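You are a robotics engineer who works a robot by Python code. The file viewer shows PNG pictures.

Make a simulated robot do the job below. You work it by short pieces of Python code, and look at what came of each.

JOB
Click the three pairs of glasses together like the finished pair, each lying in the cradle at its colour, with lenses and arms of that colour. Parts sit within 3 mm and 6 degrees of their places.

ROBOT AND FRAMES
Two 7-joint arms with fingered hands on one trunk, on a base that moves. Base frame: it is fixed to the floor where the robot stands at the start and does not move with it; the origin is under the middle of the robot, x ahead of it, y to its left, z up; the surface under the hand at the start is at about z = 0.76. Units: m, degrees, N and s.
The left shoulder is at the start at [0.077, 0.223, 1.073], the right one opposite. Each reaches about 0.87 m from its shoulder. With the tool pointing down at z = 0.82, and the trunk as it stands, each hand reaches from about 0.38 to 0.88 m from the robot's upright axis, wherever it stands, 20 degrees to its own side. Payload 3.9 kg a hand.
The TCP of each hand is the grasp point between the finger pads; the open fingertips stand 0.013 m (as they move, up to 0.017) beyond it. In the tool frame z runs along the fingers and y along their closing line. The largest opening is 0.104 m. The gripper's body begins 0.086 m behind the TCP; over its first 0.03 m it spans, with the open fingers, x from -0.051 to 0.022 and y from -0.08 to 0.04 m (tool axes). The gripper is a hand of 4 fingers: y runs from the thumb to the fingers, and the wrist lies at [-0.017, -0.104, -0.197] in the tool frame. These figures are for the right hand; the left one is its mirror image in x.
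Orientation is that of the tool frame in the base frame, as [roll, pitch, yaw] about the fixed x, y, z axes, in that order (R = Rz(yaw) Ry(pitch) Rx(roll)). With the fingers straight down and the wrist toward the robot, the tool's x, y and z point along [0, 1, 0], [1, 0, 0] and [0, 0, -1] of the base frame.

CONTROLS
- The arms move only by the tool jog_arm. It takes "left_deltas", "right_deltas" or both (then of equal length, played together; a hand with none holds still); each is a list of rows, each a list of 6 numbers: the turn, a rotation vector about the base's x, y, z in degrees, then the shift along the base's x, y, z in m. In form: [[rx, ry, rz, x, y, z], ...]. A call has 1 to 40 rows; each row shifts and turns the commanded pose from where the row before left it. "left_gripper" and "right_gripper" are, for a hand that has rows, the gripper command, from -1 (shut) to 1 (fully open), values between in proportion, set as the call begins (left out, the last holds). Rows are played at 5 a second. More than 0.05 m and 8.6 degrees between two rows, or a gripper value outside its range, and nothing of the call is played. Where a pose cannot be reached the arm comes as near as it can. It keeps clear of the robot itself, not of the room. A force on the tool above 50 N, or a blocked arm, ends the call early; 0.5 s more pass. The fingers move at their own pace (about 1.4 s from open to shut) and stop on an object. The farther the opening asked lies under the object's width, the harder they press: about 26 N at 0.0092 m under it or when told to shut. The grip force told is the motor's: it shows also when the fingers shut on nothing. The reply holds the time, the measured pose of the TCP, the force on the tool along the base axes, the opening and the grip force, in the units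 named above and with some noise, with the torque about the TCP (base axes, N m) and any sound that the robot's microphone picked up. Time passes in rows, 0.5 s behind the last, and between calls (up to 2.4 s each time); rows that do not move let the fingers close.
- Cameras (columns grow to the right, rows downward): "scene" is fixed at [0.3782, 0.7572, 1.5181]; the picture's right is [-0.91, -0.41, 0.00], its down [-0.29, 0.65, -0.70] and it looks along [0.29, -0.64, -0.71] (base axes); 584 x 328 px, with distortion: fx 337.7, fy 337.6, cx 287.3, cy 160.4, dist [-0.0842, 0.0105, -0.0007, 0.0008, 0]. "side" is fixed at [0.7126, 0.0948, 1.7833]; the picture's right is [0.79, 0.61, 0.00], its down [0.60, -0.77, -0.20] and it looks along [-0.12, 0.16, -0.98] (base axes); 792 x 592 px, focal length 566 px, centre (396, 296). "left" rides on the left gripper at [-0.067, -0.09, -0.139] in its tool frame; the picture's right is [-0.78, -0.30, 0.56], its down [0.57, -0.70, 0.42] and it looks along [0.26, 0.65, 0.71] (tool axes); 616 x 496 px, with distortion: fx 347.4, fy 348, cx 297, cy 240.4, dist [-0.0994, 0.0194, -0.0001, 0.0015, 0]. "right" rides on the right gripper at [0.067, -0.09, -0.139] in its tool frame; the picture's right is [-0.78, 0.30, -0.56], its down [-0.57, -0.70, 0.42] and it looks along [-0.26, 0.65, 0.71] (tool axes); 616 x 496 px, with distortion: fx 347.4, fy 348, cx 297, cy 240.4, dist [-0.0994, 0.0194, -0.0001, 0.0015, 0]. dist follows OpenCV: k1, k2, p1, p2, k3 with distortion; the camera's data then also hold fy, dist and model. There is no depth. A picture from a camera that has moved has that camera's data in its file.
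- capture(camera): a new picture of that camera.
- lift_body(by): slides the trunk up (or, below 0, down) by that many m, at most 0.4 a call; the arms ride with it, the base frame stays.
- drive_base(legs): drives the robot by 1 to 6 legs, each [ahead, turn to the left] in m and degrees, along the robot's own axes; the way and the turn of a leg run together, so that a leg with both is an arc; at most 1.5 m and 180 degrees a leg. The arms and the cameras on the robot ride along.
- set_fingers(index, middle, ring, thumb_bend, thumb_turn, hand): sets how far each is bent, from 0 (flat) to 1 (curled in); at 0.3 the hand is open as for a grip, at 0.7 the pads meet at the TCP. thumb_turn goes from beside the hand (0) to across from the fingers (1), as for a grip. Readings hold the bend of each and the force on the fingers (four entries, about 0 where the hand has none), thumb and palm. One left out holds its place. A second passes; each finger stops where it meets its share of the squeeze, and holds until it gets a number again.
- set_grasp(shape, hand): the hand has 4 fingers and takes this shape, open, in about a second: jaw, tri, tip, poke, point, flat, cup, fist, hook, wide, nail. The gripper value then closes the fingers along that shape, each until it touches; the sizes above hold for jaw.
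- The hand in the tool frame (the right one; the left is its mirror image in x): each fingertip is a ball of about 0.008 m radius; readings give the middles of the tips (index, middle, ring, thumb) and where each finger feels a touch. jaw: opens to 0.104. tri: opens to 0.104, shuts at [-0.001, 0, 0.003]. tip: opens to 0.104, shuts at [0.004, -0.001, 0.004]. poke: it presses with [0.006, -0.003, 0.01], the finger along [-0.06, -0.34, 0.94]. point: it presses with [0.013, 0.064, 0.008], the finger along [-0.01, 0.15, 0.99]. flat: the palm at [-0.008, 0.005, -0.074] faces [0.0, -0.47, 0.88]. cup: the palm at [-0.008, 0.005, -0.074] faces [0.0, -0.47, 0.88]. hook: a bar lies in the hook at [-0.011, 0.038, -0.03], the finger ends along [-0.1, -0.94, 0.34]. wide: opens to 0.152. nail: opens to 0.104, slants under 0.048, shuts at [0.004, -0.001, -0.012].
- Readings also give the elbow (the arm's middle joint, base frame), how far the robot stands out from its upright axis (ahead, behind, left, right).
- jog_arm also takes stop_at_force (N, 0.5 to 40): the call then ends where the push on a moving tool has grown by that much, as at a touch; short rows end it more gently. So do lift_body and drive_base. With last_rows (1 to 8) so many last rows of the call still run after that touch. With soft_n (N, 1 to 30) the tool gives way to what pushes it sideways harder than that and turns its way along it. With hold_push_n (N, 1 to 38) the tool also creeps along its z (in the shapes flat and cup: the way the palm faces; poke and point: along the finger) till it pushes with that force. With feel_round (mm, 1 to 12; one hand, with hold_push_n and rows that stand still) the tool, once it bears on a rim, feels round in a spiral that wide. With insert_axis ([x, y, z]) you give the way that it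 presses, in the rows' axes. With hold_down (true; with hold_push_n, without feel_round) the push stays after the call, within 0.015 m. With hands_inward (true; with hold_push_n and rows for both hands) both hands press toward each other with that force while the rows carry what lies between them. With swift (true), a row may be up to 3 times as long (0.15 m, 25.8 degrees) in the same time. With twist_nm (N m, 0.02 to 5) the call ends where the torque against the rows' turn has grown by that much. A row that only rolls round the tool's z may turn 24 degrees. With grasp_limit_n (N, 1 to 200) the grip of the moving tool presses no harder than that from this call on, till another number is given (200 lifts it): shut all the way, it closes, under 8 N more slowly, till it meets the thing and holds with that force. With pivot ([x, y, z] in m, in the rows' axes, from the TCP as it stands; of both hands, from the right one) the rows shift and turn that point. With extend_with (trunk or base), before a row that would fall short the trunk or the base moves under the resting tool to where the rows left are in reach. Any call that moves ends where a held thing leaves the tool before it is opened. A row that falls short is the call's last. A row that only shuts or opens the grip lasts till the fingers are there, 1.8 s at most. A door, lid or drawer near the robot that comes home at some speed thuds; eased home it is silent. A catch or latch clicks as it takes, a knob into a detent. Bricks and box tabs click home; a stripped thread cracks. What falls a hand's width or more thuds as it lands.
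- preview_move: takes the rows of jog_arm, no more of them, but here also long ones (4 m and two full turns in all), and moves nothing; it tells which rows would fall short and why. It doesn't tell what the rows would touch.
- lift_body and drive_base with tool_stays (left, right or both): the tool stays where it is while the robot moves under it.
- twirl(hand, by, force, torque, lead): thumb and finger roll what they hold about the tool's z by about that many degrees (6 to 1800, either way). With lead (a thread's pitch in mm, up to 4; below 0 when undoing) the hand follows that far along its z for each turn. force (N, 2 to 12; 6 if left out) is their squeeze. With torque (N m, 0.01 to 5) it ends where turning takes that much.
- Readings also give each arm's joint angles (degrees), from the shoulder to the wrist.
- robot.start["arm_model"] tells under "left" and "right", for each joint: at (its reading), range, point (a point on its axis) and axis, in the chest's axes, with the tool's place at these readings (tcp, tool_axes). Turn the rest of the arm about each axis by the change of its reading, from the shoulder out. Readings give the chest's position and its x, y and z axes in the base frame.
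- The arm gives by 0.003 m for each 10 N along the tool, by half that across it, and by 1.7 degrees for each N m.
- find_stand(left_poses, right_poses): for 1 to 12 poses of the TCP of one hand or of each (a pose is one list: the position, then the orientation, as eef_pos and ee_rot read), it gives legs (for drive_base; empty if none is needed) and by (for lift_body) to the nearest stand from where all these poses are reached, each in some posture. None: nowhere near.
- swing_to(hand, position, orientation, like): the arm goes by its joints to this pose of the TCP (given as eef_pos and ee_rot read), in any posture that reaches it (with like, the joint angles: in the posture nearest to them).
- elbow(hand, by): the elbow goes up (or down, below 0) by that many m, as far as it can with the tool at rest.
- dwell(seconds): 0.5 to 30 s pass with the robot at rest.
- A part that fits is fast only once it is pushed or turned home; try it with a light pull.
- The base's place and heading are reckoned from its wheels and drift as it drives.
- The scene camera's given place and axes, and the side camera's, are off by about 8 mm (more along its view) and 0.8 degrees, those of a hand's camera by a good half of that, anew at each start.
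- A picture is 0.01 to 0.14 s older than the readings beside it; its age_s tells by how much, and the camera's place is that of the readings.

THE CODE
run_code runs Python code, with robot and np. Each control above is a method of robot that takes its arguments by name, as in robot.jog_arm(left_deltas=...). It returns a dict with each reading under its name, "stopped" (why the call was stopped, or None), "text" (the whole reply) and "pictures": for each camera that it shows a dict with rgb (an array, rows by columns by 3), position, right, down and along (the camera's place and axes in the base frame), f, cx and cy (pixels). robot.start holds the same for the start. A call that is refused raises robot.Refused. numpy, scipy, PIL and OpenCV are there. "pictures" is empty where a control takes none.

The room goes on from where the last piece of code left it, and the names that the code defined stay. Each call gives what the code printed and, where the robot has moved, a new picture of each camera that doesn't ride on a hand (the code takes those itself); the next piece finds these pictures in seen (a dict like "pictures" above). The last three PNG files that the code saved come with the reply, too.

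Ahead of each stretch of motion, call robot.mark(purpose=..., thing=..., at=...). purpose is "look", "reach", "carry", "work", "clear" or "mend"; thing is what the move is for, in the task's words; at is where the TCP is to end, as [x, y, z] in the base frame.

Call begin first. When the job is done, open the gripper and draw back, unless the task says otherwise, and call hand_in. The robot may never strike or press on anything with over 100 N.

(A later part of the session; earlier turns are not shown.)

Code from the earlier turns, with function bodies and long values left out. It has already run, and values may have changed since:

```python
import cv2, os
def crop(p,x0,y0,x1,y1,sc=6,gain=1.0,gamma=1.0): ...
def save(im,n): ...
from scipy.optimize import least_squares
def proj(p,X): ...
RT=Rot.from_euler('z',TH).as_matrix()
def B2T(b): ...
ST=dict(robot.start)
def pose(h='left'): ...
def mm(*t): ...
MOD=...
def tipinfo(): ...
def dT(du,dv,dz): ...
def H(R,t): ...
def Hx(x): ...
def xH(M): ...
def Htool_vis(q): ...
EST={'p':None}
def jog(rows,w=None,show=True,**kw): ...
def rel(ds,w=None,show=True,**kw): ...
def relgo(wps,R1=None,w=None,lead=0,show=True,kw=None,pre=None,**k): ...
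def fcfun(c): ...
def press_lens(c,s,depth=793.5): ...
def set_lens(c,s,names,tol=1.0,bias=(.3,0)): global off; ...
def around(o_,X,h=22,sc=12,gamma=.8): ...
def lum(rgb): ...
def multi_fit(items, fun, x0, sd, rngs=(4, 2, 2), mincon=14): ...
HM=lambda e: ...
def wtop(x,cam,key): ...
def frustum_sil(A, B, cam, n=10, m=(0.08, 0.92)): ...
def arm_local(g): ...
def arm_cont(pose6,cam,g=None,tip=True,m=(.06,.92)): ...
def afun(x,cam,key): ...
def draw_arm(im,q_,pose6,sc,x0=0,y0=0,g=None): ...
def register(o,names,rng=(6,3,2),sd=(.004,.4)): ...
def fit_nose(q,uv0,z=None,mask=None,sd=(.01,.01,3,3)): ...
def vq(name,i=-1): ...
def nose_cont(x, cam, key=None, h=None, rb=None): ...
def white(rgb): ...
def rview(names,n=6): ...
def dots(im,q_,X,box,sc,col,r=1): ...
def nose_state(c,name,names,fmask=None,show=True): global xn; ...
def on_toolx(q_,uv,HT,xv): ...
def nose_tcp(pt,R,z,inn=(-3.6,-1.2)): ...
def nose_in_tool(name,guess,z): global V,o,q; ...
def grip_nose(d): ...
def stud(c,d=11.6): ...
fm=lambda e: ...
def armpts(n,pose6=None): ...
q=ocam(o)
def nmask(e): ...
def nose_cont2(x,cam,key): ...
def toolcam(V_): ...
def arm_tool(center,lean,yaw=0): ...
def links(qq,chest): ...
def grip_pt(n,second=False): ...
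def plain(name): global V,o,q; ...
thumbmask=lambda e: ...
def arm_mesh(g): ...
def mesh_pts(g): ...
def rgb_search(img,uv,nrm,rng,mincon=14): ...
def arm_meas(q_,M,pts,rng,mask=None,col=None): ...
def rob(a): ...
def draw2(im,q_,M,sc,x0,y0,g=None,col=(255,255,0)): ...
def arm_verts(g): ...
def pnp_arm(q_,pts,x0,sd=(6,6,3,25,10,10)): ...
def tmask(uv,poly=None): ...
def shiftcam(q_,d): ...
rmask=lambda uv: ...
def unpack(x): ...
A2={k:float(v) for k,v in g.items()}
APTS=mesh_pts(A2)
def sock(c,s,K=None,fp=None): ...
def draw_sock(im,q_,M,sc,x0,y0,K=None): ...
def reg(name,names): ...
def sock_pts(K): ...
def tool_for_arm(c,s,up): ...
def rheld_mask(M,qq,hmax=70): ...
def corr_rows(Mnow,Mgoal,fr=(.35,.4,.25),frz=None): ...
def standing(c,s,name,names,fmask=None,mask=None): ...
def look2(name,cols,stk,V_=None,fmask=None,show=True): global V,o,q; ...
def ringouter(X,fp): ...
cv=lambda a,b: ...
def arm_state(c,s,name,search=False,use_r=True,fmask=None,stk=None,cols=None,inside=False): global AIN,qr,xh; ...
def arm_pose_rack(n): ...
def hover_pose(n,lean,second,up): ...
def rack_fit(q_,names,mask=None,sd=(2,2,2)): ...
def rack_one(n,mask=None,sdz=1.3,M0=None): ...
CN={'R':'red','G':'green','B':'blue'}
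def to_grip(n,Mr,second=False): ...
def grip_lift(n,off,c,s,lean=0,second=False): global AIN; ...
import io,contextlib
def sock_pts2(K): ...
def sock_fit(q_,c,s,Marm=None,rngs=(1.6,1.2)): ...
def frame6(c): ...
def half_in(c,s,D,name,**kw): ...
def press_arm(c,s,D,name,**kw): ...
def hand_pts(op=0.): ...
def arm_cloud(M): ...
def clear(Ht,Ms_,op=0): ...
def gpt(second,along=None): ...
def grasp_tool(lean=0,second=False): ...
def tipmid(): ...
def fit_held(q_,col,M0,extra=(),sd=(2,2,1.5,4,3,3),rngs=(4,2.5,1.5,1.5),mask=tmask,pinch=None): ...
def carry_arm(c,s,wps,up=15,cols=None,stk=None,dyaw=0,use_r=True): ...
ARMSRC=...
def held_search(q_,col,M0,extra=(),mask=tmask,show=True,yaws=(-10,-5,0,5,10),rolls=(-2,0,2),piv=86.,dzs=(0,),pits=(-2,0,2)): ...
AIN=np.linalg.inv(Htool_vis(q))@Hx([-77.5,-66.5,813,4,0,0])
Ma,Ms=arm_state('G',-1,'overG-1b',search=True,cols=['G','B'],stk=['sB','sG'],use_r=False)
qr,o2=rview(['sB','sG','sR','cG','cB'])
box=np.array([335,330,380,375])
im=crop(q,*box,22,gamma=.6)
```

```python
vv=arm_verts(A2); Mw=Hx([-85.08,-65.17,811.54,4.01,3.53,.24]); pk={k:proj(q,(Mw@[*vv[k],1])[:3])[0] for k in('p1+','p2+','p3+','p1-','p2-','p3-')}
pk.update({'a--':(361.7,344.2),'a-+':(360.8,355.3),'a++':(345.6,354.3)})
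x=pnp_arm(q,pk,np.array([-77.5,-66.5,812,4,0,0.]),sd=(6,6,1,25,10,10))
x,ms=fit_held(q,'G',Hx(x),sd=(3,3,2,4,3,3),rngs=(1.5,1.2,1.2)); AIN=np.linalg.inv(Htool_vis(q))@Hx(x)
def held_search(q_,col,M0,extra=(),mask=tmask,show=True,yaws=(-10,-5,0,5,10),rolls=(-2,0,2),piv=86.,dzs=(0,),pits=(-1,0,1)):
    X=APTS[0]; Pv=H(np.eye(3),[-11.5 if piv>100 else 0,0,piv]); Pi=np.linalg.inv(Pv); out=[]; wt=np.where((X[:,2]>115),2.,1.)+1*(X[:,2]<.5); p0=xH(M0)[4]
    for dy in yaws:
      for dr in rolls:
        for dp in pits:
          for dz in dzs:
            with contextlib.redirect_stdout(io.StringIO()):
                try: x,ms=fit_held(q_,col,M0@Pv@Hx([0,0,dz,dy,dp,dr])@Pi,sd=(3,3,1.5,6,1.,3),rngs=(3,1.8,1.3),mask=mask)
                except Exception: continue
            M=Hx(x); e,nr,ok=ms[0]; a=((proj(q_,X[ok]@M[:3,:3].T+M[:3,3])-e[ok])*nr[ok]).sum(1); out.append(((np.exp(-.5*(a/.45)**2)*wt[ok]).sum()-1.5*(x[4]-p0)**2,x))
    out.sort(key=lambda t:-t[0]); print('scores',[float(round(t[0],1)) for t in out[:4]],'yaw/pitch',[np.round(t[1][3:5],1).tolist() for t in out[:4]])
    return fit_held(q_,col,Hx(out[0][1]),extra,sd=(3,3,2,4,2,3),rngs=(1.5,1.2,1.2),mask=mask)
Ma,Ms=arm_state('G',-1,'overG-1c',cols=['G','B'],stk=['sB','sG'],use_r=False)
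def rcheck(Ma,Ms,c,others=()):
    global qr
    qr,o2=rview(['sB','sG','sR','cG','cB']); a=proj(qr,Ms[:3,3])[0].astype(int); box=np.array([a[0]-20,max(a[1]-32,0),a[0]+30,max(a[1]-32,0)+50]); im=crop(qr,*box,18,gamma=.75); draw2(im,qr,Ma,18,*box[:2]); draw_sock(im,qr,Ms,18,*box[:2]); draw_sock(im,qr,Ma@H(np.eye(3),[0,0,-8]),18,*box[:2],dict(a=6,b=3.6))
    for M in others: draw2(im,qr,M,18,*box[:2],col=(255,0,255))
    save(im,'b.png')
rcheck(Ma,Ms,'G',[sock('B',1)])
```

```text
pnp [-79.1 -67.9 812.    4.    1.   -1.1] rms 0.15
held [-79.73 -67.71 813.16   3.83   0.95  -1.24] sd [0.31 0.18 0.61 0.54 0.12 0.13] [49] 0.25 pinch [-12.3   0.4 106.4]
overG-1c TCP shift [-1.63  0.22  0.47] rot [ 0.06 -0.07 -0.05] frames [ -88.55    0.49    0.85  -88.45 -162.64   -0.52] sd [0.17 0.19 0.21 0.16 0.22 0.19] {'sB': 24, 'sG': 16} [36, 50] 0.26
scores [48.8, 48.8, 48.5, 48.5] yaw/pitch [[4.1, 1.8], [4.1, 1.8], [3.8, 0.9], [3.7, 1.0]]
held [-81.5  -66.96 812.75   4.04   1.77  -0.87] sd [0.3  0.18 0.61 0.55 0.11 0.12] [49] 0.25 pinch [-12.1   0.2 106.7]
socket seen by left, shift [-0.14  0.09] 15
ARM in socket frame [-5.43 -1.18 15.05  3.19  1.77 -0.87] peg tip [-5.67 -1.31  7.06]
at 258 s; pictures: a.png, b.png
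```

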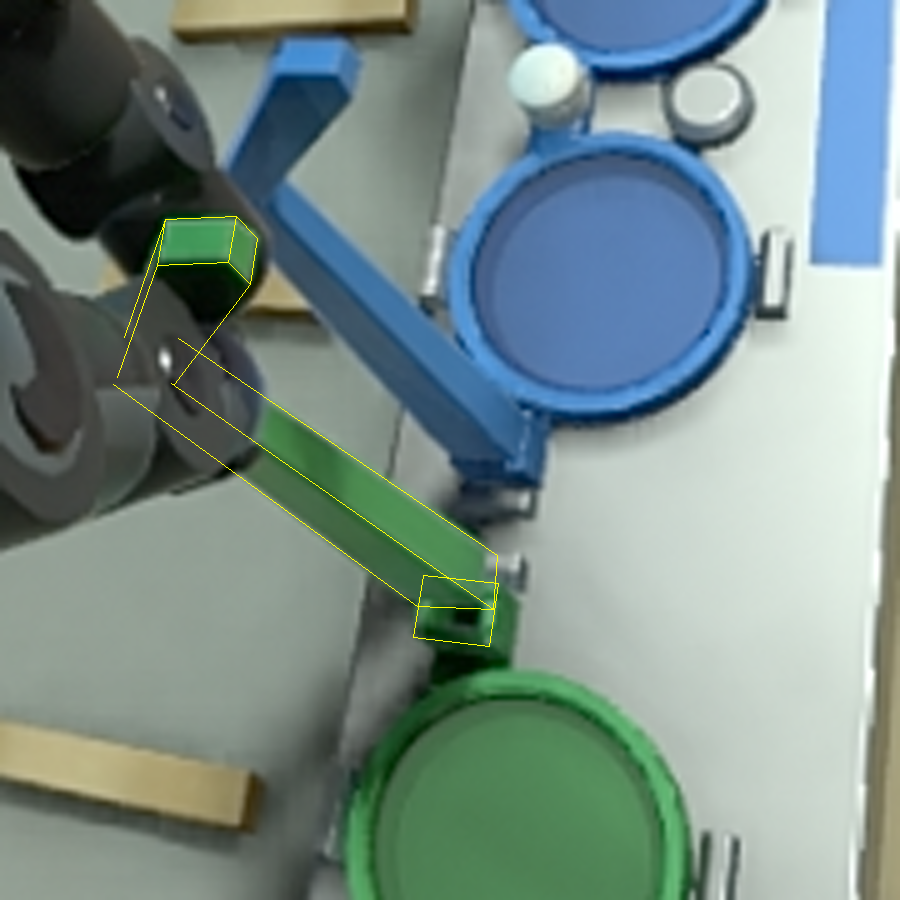

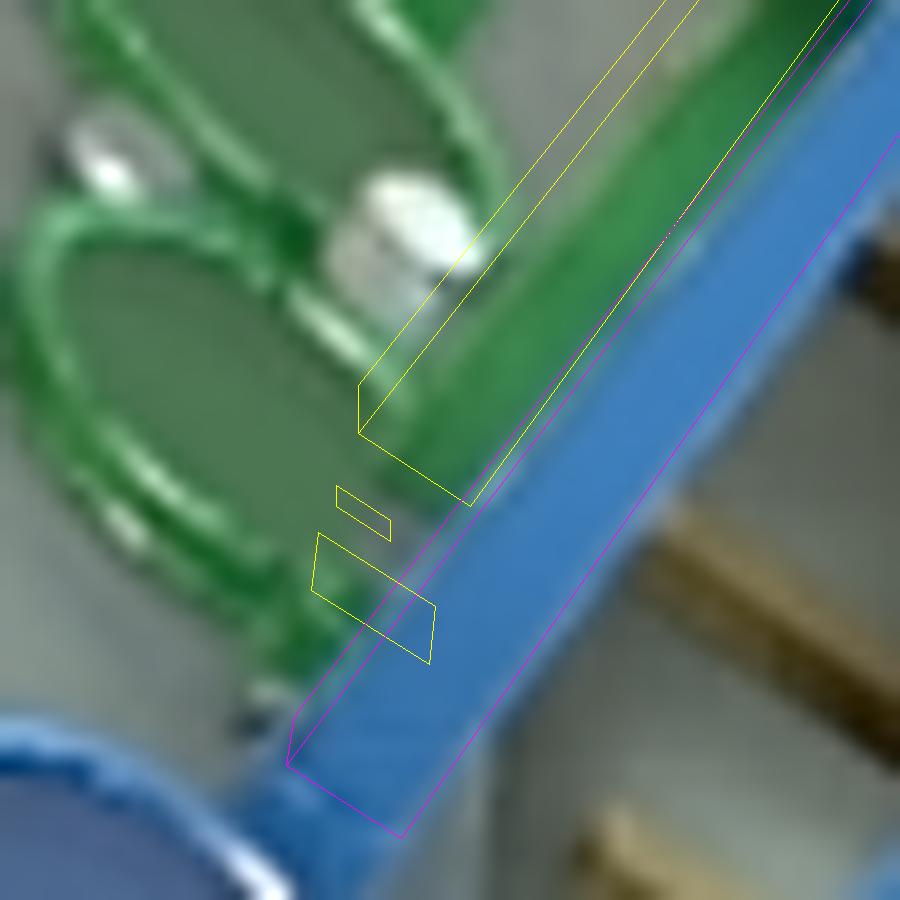

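```python
YOFF=1.2
def fit_pick(c,x0,picks,zprior,qr_=None,rmask=None,sdz=.7):
    vv=arm_verts(A2); X=APTS[0]; x=np.array(x0,float); x0=x.copy(); P_=np.array([vv[k] for k in picks]); uvp=np.array(list(picks.values()),float)
    for rng in (3,1.8,1.3):
        M=Hx(x); e,nr,ok=arm_meas(q,M,APTS,min(rng,1.8),tmask,c); ok&=X[:,2]>14; its=[(q,e,nr,ok)]
        if qr_ is not None:
            e,nr,ok=arm_meas(qr_,M,APTS,rng,rmask,c); ok&=(APTS[4]==2)&(X[:,2]>14); its.append((qr_,e,nr,ok))
        def f(x):
            M=Hx(x); a=[((proj(qq,X[ok]@M[:3,:3].T+M[:3,3])-e[ok])*nr[ok]).sum(1)/(.35 if qq is q else 1.2) for qq,e,nr,ok in its if ok.any()]
            return np.r_[rob(np.concatenate(a)),(proj(q,P_@M[:3,:3].T+M[:3,3])-uvp).ravel()/.25,(x[2]-zprior)/sdz,(x-x0)/5]
        s=least_squares(f,x); x=s.x
    print('picked fit',np.round(x,2),[int(i[3].sum()) for i in its],'pinch',np.round((np.linalg.inv(Hx(x))@Htool_vis(q)@tipmid())[:3],1)); return x
picks={'a--':(361.7,344.2),'a-+':(360.8,355.3),'a++':(345.6,354.3)}
print(Htool_vis(q)[2,3])
x=fit_pick('G',[-78.6,-68.3,811,4,1,-1.1],picks,811.3); x=fit_pick('G',x,picks,811.3,qr)
Ma=Hx(x); AIN=np.linalg.inv(Htool_vis(q))@Ma; D=np.linalg.inv(Ms)@Ma; print(np.round(xH(D),2),(D@[0,0,-8,1])[:3])
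box=np.array([265,235,445,415]); im=crop(q,*box,5,gamma=.75); draw2(im,q,Ma,5,*box[:2]); draw_sock(im,q,Ms,5,*box[:2]); save(im,'a.png')
rcheck(Ma,Ms,'G',[sock('B',1)])
```

```text
922.2716138088182
picked fit [-78.78 -68.16 811.08   3.89   1.07  -1.01] [39] pinch [-13.5   1.3 108.4]
picked fit [-78.77 -68.17 811.06   3.89   1.07  -1.01] [39, 2] pinch [-13.5   1.3 108.5]
[-2.72 -2.42 13.36  3.03  1.07 -1.01] [-2.8601 -2.5671  5.3646]
at 258 s; pictures: a.png, b.png
```

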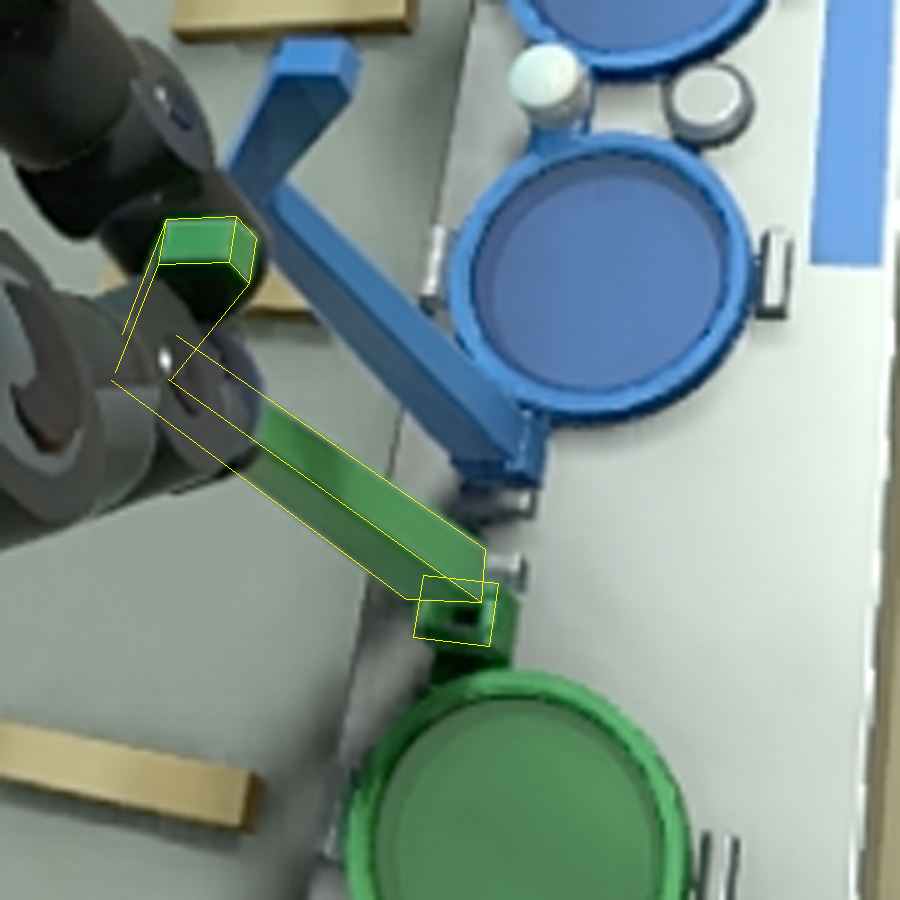

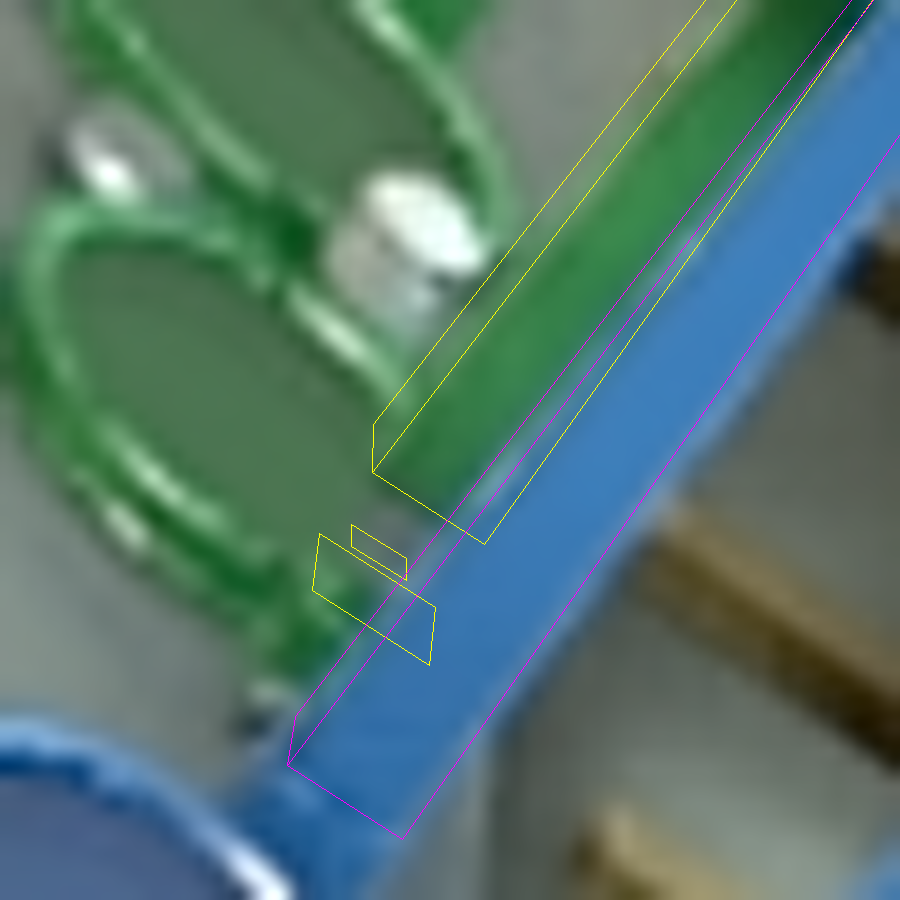

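```python
def arm_state_fixed(c,s,name,cols,stk,others=()):
    """arm taken as unchanged in the fingers; only the socket is measured"""
    look2(name,cols,stk); Ma=Htool_vis(q)@AIN; dl,n=sock_fit(q,c,s,Ma); print('socket shift',np.round(dl,2),n)
    Ms=H(np.eye(3),[*(dl*(.9 if n>=8 else 0)),0])@sock(c,s); D=np.linalg.inv(Ms)@Ma; print('ARM in socket frame',np.round(xH(D),2),'peg tip',np.round((D@[0,0,-8,1])[:3],2))
    box=np.array([265,235,445,415]); im=crop(q,*box,5,gamma=.75); draw2(im,q,Ma,5,*box[:2]); draw_sock(im,q,Ms,5,*box[:2])
    a=proj(q,Ms[:3,3])[0].astype(int); b2=np.array([a[0]-24,a[1]-24,a[0]+21,a[1]+21]); im2=crop(q,*b2,20,gamma=.6); draw2(im2,q,Ma,20,*b2[:2]); draw_sock(im2,q,Ms,20,*b2[:2])
    save(np.hstack([im,im2]),'a.png'); rcheck(Ma,Ms,c,others); return Ma,Ms
rows,d=corr_rows(Ma,Ms@H(np.eye(3),[0,0,10.3]))
robot.mark(purpose='carry',thing='green arm',at=(pose()[0]+dT(d[0],d[1],d[2]-6)).tolist())
r=jog(rows); tipinfo()
Ma,Ms=arm_state_fixed('G',-1,'overG-1d',['G','B'],['sB','sG'],[sock('B',1)])
```

```text
corr [ 0.85  0.89 -3.16] [ 1.05 -1.03 -3.04]
t 258.7 stop  | tray [-85.5 -63.4 918.5] F [1.0, -0.1, -0.4] w 0.0 grip 9.9 []
  tips I [-88.8 -72.9 915.9] T [-89.8 -56.4 915.9] mid [-89.3 -64.6 915.9] yaw -86.4 dist 16.5 tool [-0.0073, 0.0064, 0.0036] [0.0002, -0.0083, 0.0024] ff [10.8, 0.0, 0.1, 0.0, 10.9, 0.0]
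overG-1d TCP shift [-0.4   0.65  1.38] rot [ 0.07 -0.16  0.03] frames [ -88.56    0.51    0.89  -88.55 -162.85   -0.59] sd [0.15 0.2  0.17 0.15 0.21 0.18] {'sB': 24, 'sG': 18} [38, 52] 0.28
socket shift [-0.31  0.17] 18
ARM in socket frame [-0.06  0.3  11.06 -0.04  0.06 -0.14] peg tip [-0.07  0.28  3.06]
at 259 s; pictures: scene, side, a.png, b.png
```

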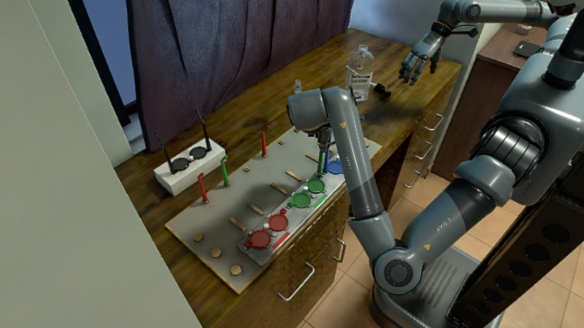

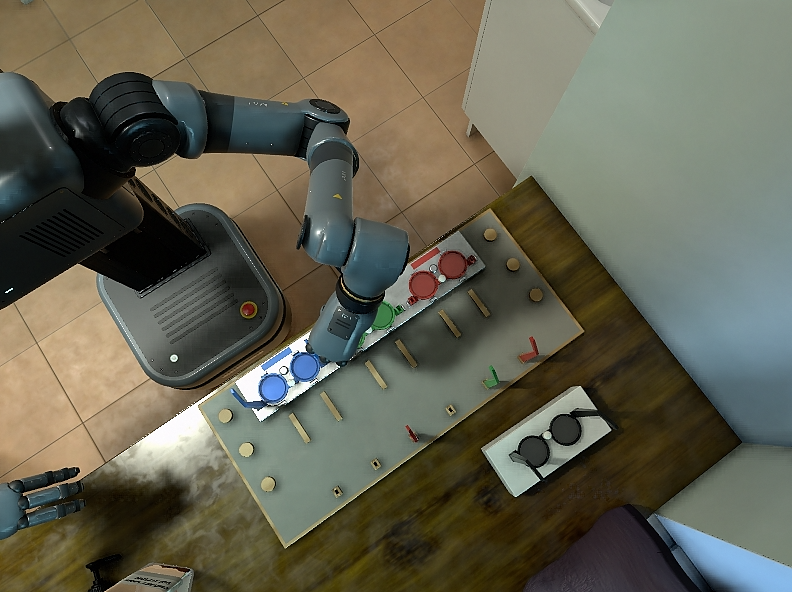

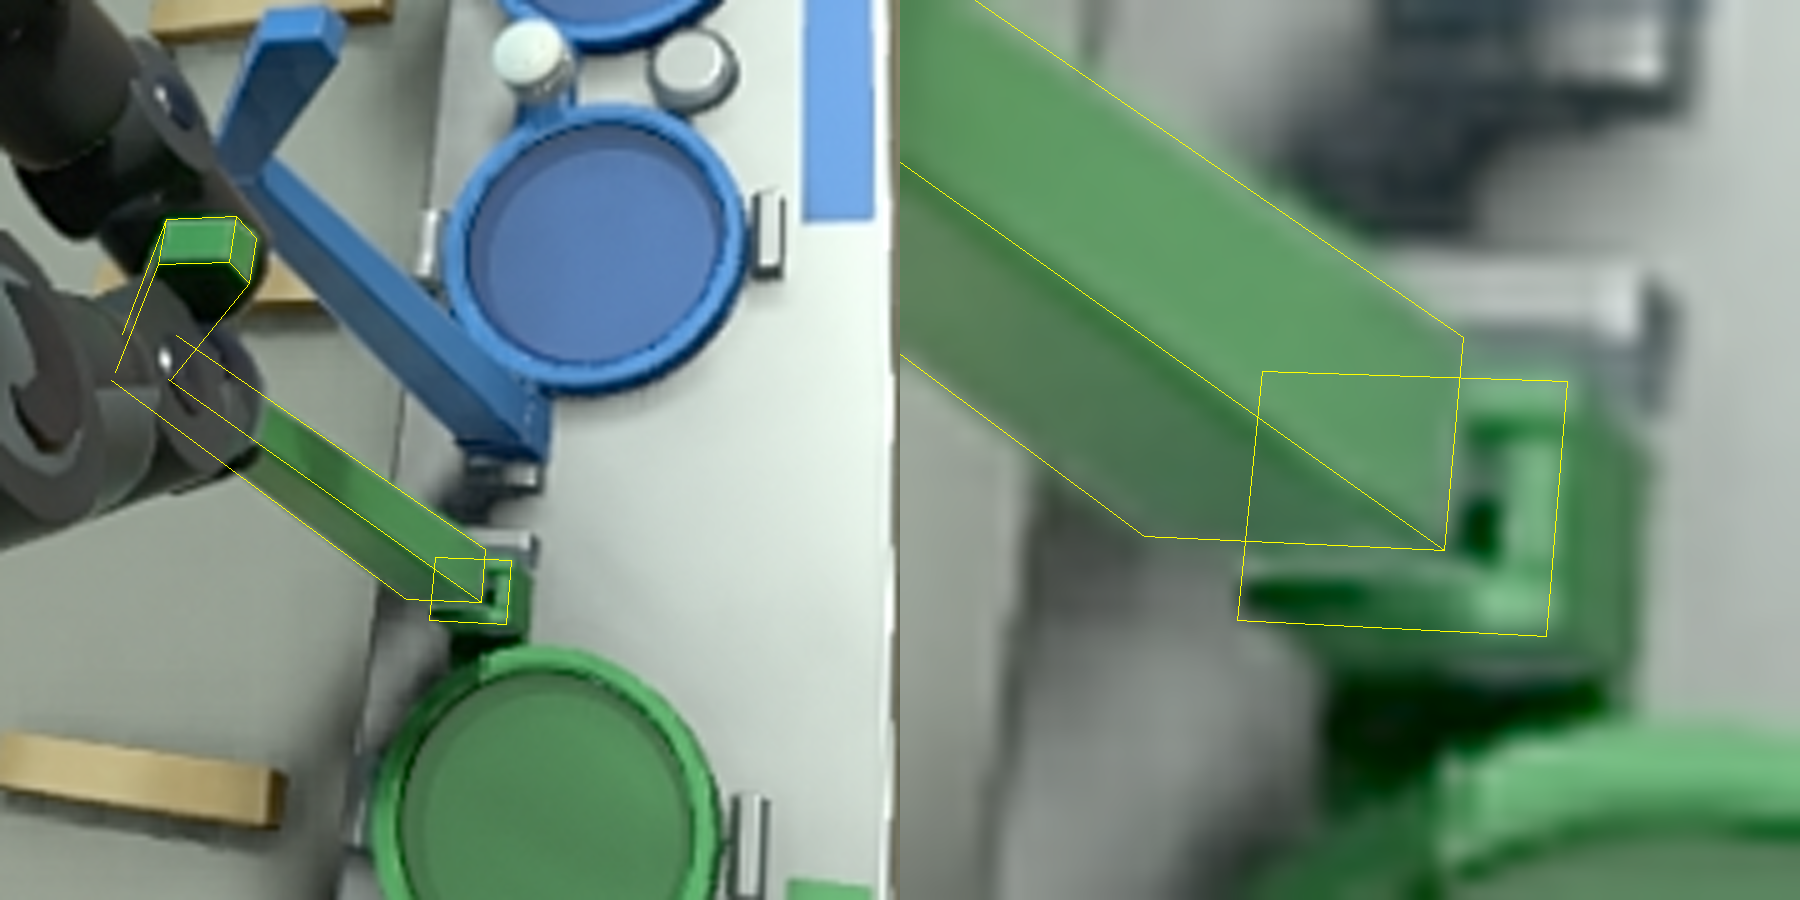

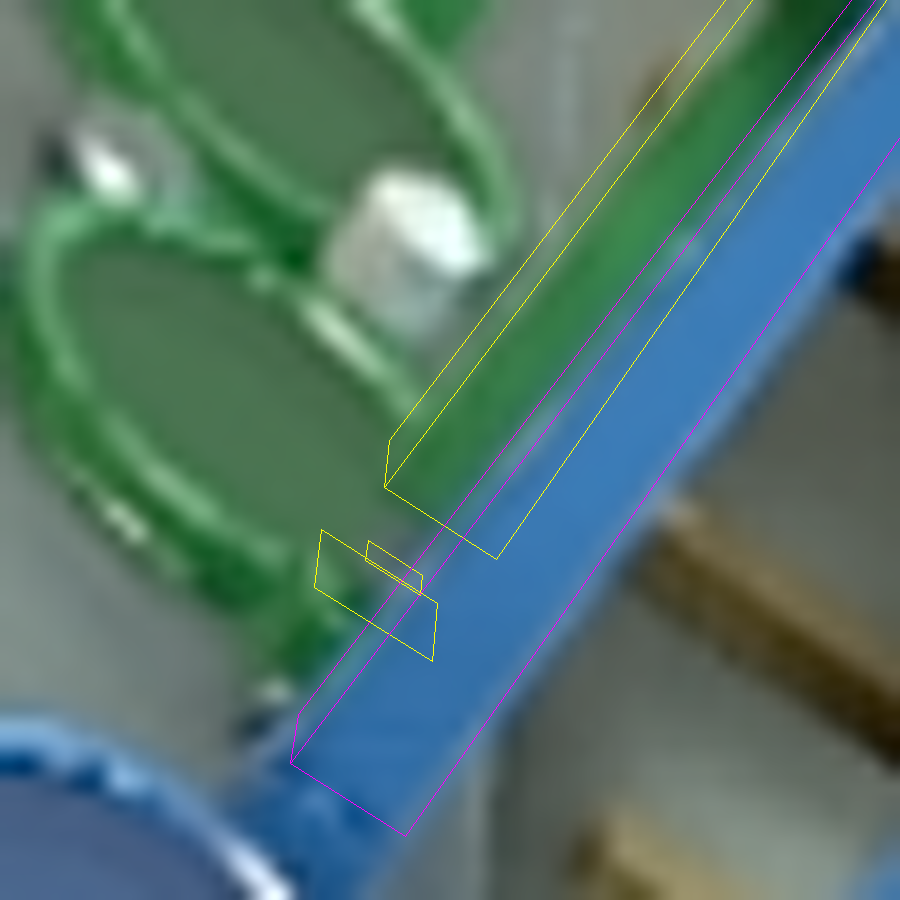

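```python
def insert_fixed(c,s,D,name,cols,stk,others=()):
    tip=(D@[0,0,-8,1])[:3]; dz=-(tip[2]+4.3); f0=np.array(ST['left_fingertips'])
    robot.mark(purpose='work',thing=CN[c]+' arm',at=(pose()[0]+dT(-tip[0],-tip[1],-tip[2]-8)).tolist())
    n=int(np.ceil((-dz-.8)/2.)); r=rel([(-tip[0],-tip[1],-.8)]+[(0,0,(dz+.8)/n)]*n,stop_at_force=2); tipinfo()
    Ma,Ms=arm_state_fixed(c,s,name,cols,stk,others); D=np.linalg.inv(Ms)@Ma
    same=np.abs(np.array(ST['left_fingertips'])-f0)[[0,3]].max()<.0006
    return r,D,same
def press_fixed(c,s,name,cols,stk,others=()):
    r=rel([(0,0,-1.3)]*8,stop_at_force=5); tipinfo(); Ma,Ms=arm_state_fixed(c,s,name,cols,stk,others); return r
r,D,same=insert_fixed('G',-1,np.linalg.inv(Ms)@Ma@H(np.eye(3),[.3,0,0]),'inG-1',['G','B'],['sB','sG'],[sock('B',1)])
if same and not r['stopped'] and xH(D)[2]<6: r=press_fixed('G',-1,'inG-1b',['G','B'],['sB','sG'],[sock('B',1)])
```

```text
t 260.0 stop  | tray [-85.1 -62.2 913.9] F [0.3, 0.7, 0.5] w 0.0 grip 10.3 []
  tips I [-88.3 -71.7 911.3] T [-89.3 -55.2 911.3] mid [-88.8 -63.4 911.3] yaw -86.4 dist 16.5 tool [-0.0073, 0.0064, 0.0036] [0.0002, -0.0083, 0.0024] ff [10.8, 0.1, 0.1, 0.0, 10.8, 0.0]
inG-1 TCP shift [-1.05  0.3   0.38] rot [ 0.04 -0.14 -0.03] frames [ -88.56    0.59    0.89  -88.6  -162.75   -0.56] sd [0.15 0.21 0.18 0.16 0.23 0.19] {'sB': 24, 'sG': 18} [38, 50] 0.32
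socket shift [-0.26 -0.09] 20
ARM in socket frame [-0.36  1.3   5.46  0.01  0.11 -0.14] peg tip [-0.38  1.28 -2.54]
t 262.1 stop stopped in row 8 (left hand): the force on the tool changed by as much | tray [-86.7 -63.1 908.1] F [-0.8, -1.3, 2.1] w 0.0 grip 10.3 ['heard: snap']
  tips I [-89.1 -72.6 905.3] T [-90.7 -56.8 904.7] mid [-89.9 -64.7 905. ] yaw -84.2 dist 15.9 tool [-0.0066, 0.0068, 0.0037] [0.0001, -0.0076, 0.0032] ff [11.8, 0.1, 0.0, 0.0, 10.8, 0.0]
inG-1b TCP shift [0.1  0.55 0.27] rot [ 0.03 -0.19  0.03] frames [ -88.98    0.87    0.49  -88.58 -162.61   -0.59] sd [0.15 0.2  0.18 0.16 0.24 0.18] {'sB': 24, 'sG': 18} [37, 48] 0.29
socket shift [-0.34  0.06] 11
ARM in socket frame [ 0.27  0.37 -0.44  0.39  0.04 -0.1 ] peg tip [ 0.27  0.36 -8.44]
at 262 s; pictures: scene, side, a.png, b.png
```

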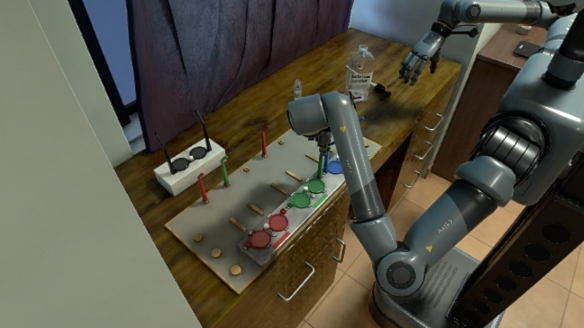

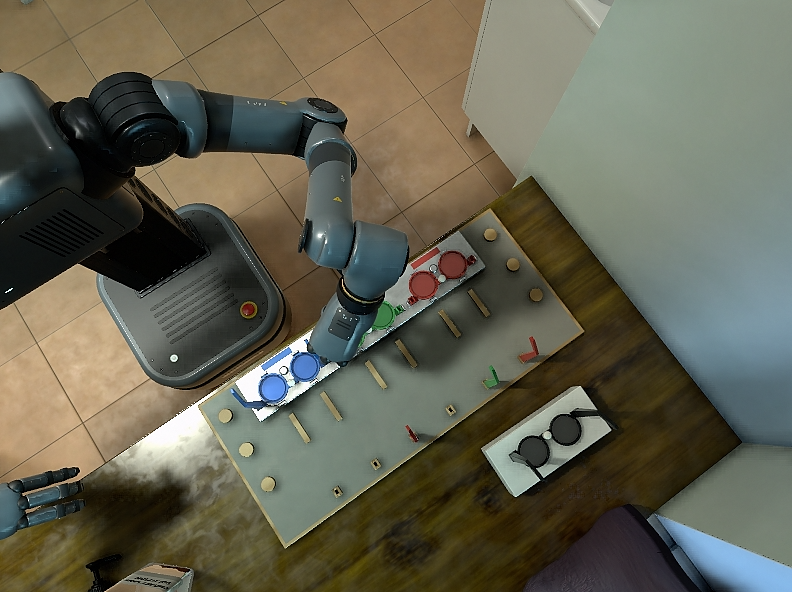

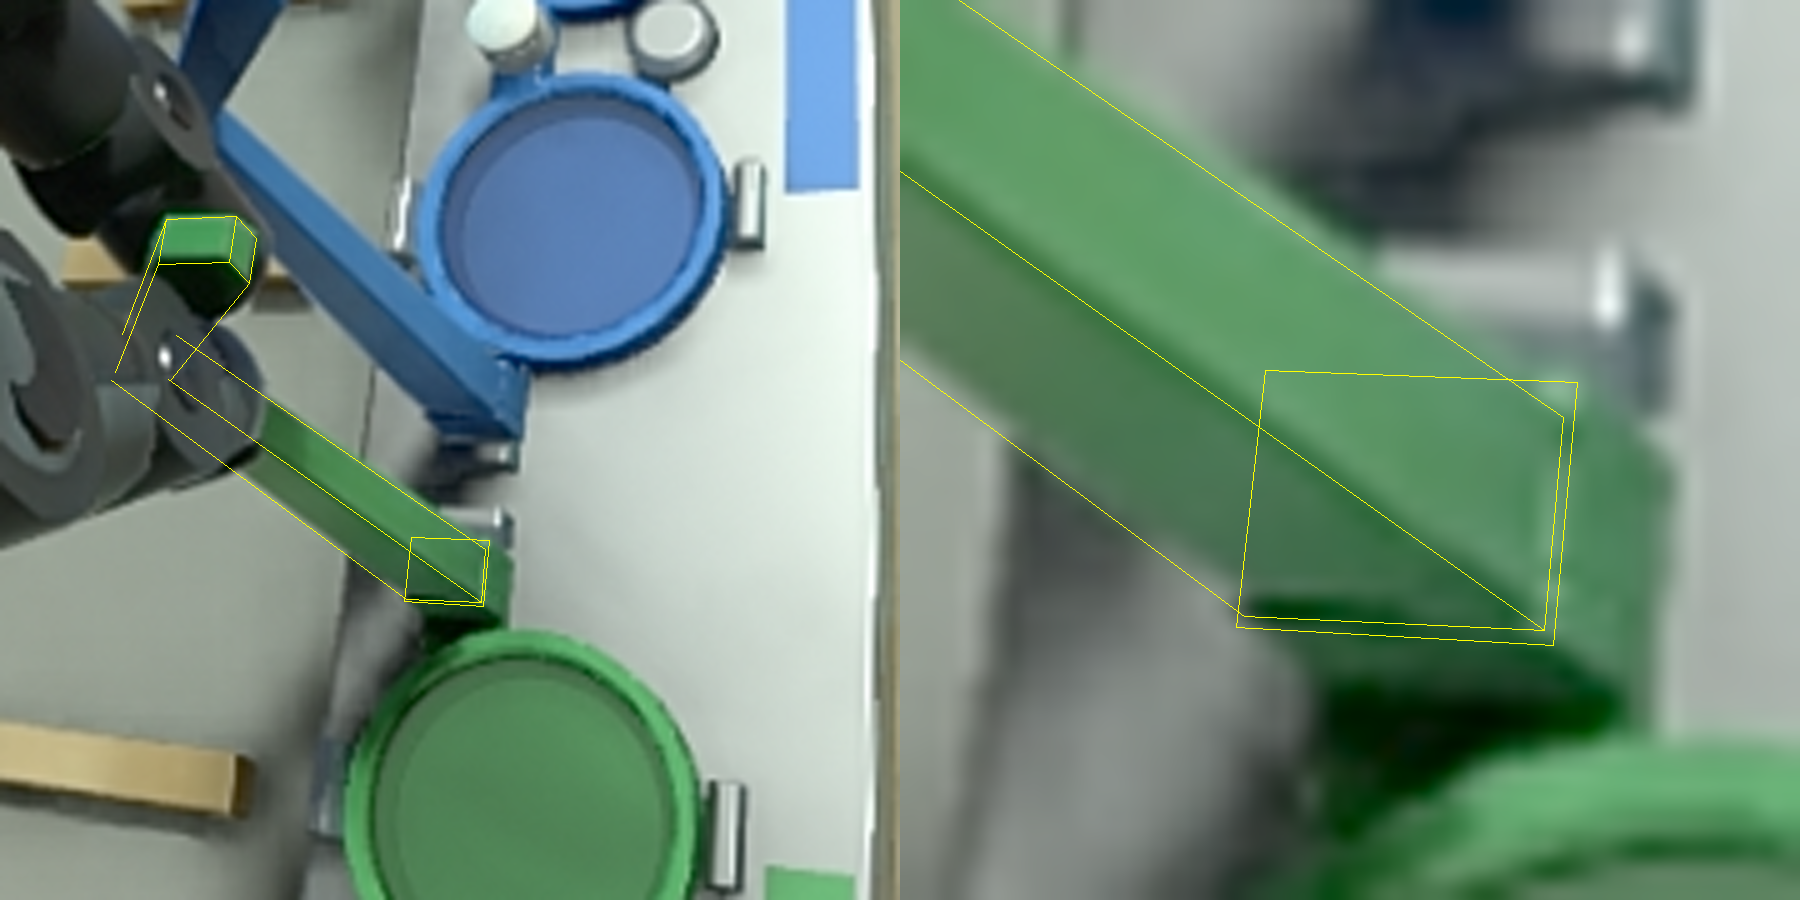

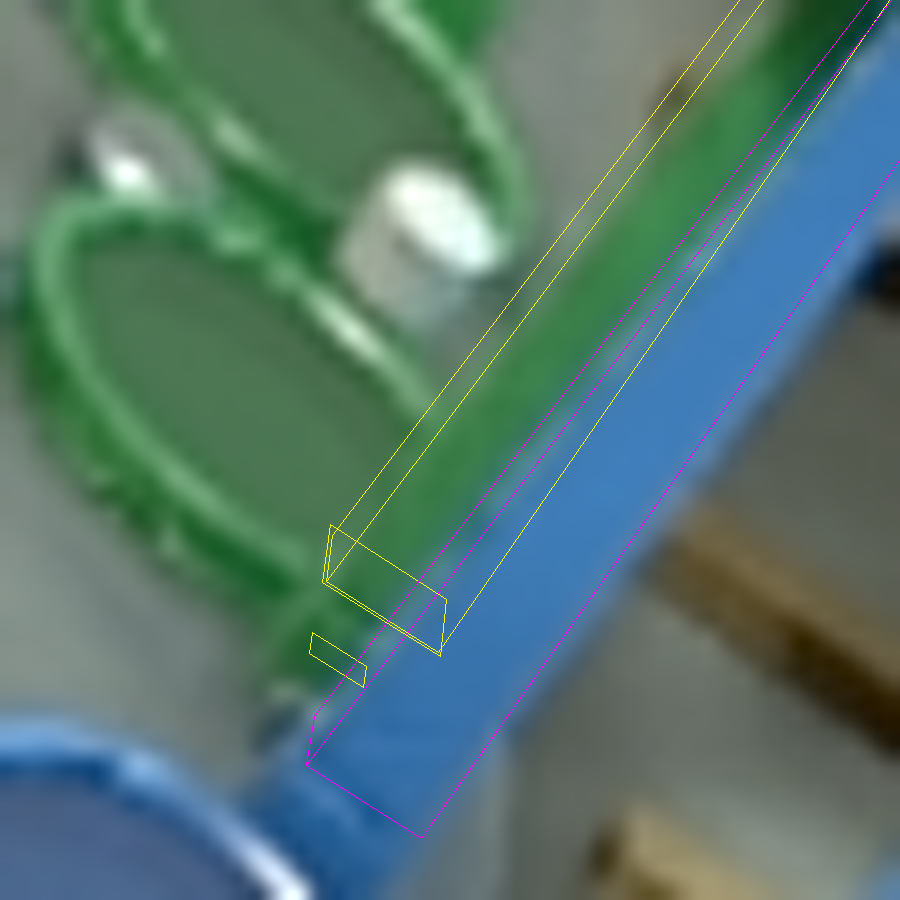

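```python
from PIL import Image
for cam,fn in (('left','a.png'),('right','b.png'),('scene','c.png')):
    r=robot.capture(camera=cam); p=r['pictures'][cam]; im=Image.fromarray(p['rgb']); im.resize((im.width*2,im.height*2),Image.LANCZOS).save(fn)
tipinfo(); print(np.round(B2T(pose()[0])*1000,1))
```

```text
  tips I [-89.1 -72.6 905.3] T [-90.7 -56.8 904.7] mid [-89.9 -64.7 905. ] yaw -84.2 dist 15.9 tool [-0.0066, 0.0068, 0.0037] [0.0001, -0.0076, 0.0032] ff [11.8, 0.1, 0.0, 0.0, 10.8, 0.0]
[-86.7 -63.1 908.1]
at 262 s; pictures: a.png, b.png, c.png
```

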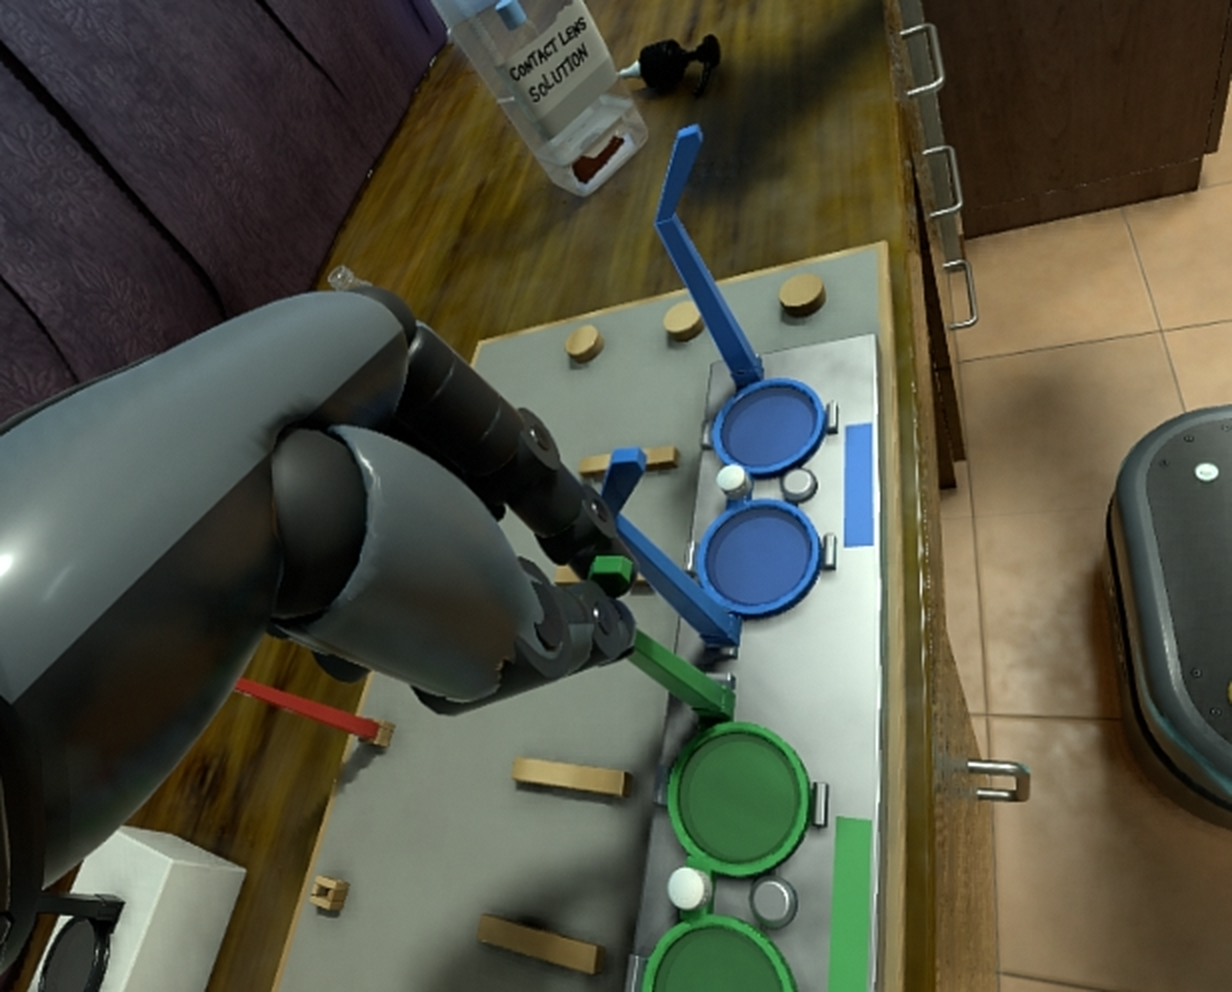

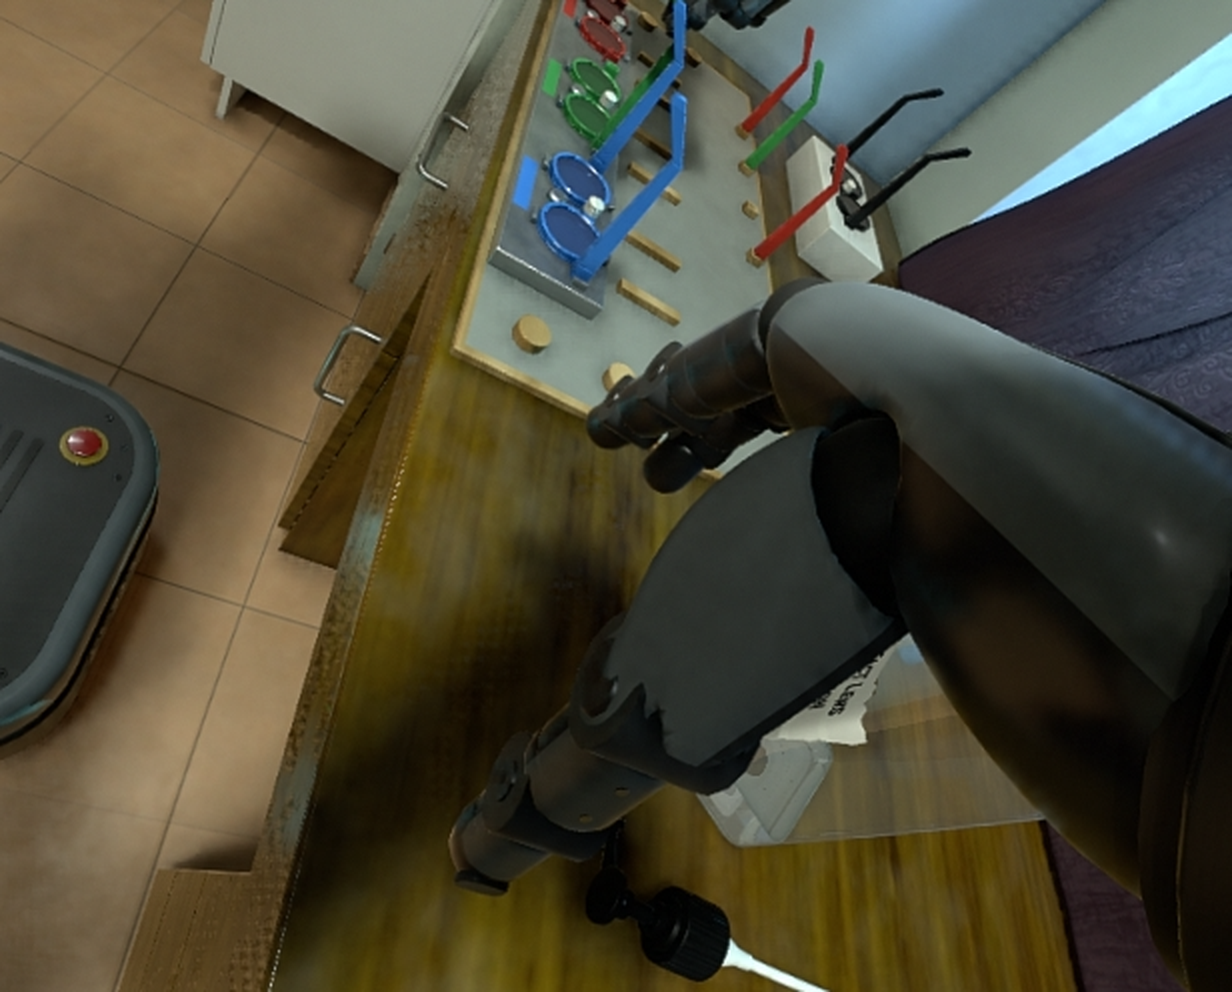

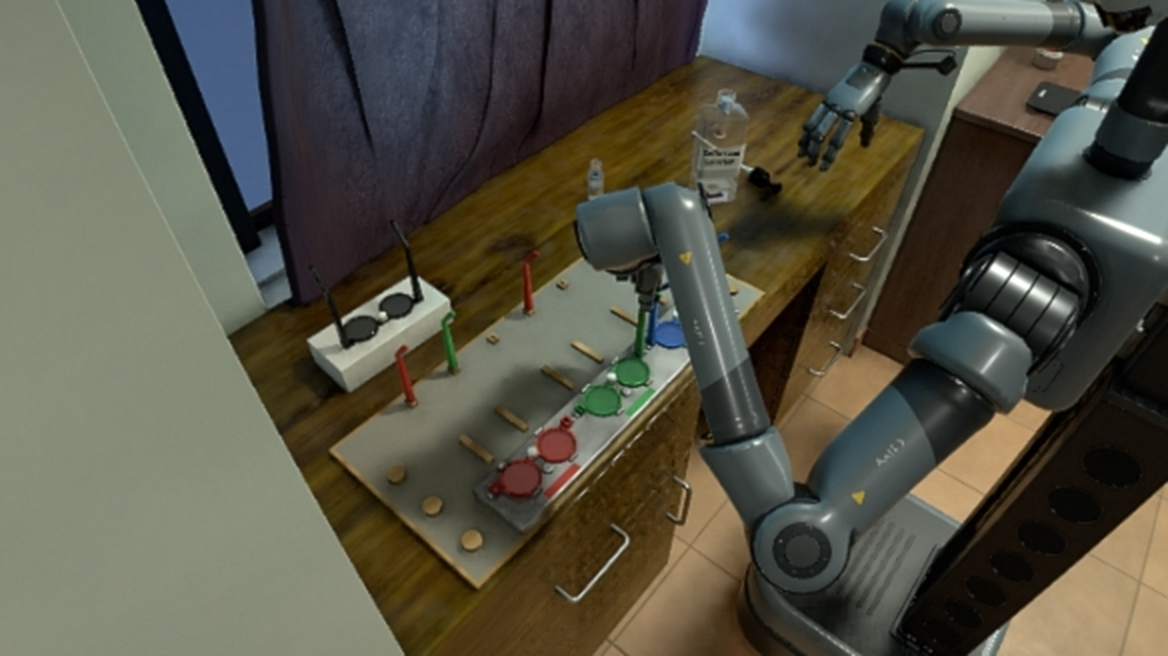

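```python
HT=Htool_vis(q); Mb=sock('B',1); Mg=sock('G',-1)
cum=np.zeros(3)
steps=[(0,0,0),(0,.4,0),(0,.5,1),(4,.2,4),(9,0,8),(14,0,10)]
for d in steps:
    cum=cum+d; print(cum,clear(H(np.eye(3),cum)@HT,[Mb],4.5))
robot.mark(purpose='clear',thing='green arm',at=(pose()[0]+dT(*cum)).tolist())
r=rel(steps,w=.009); tipinfo(); print(r['text'][-300:])
plain('leftG-1'); 
im=crop(q,230,200,450,420,4.5,gamma=.75); draw2(im,q,Mg,4.5,230,200); draw2(im,q,Mb,4.5,230,200); save(im,'a.png')
```

```text
[0. 0. 0.] 3.9
[0.  0.4 0. ] 4.2
[0.  0.9 1. ] 4.9
[4.  1.1 5. ] 8.5
[13.   1.1 13. ] 15.7
[27.   1.1 23. ] 28.2
t 264.6 stop  | tray [-56.9 -60.6 931.5] F [0.1, -0.2, 0.2] w 0.0094 grip 0.1 ['heard: pop']
  tips I [-58.1 -74.9 928.4] T [-64.1 -49.2 928.2] mid [-61.1 -62.1 928.3] yaw -76.9 dist 26.5 tool [-0.008, 0.0116, 0.0042] [0.0, -0.0136, 0.003] ff [0.0, 0.0, 0.0, 0.0, 0.0, 0.0]
's z of: [160.0, -170.0]
trunk travel left (down, up): [-0.528, 0.412]
robot x, y, heading: [0.0603, -0.0065, -17.7]
stands out: [0.54, 0.243, 0.529, 0.581]
chest position: [0.0564, -0.0085, 1.0756]
chest axes: [[0.9537, -0.3007, -0.0003], [0.3007, 0.9537, 0.0001], [0.0002, -0.0002, 1.0]]
heard: pop
at 265 s; pictures: scene, side, a.png
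```

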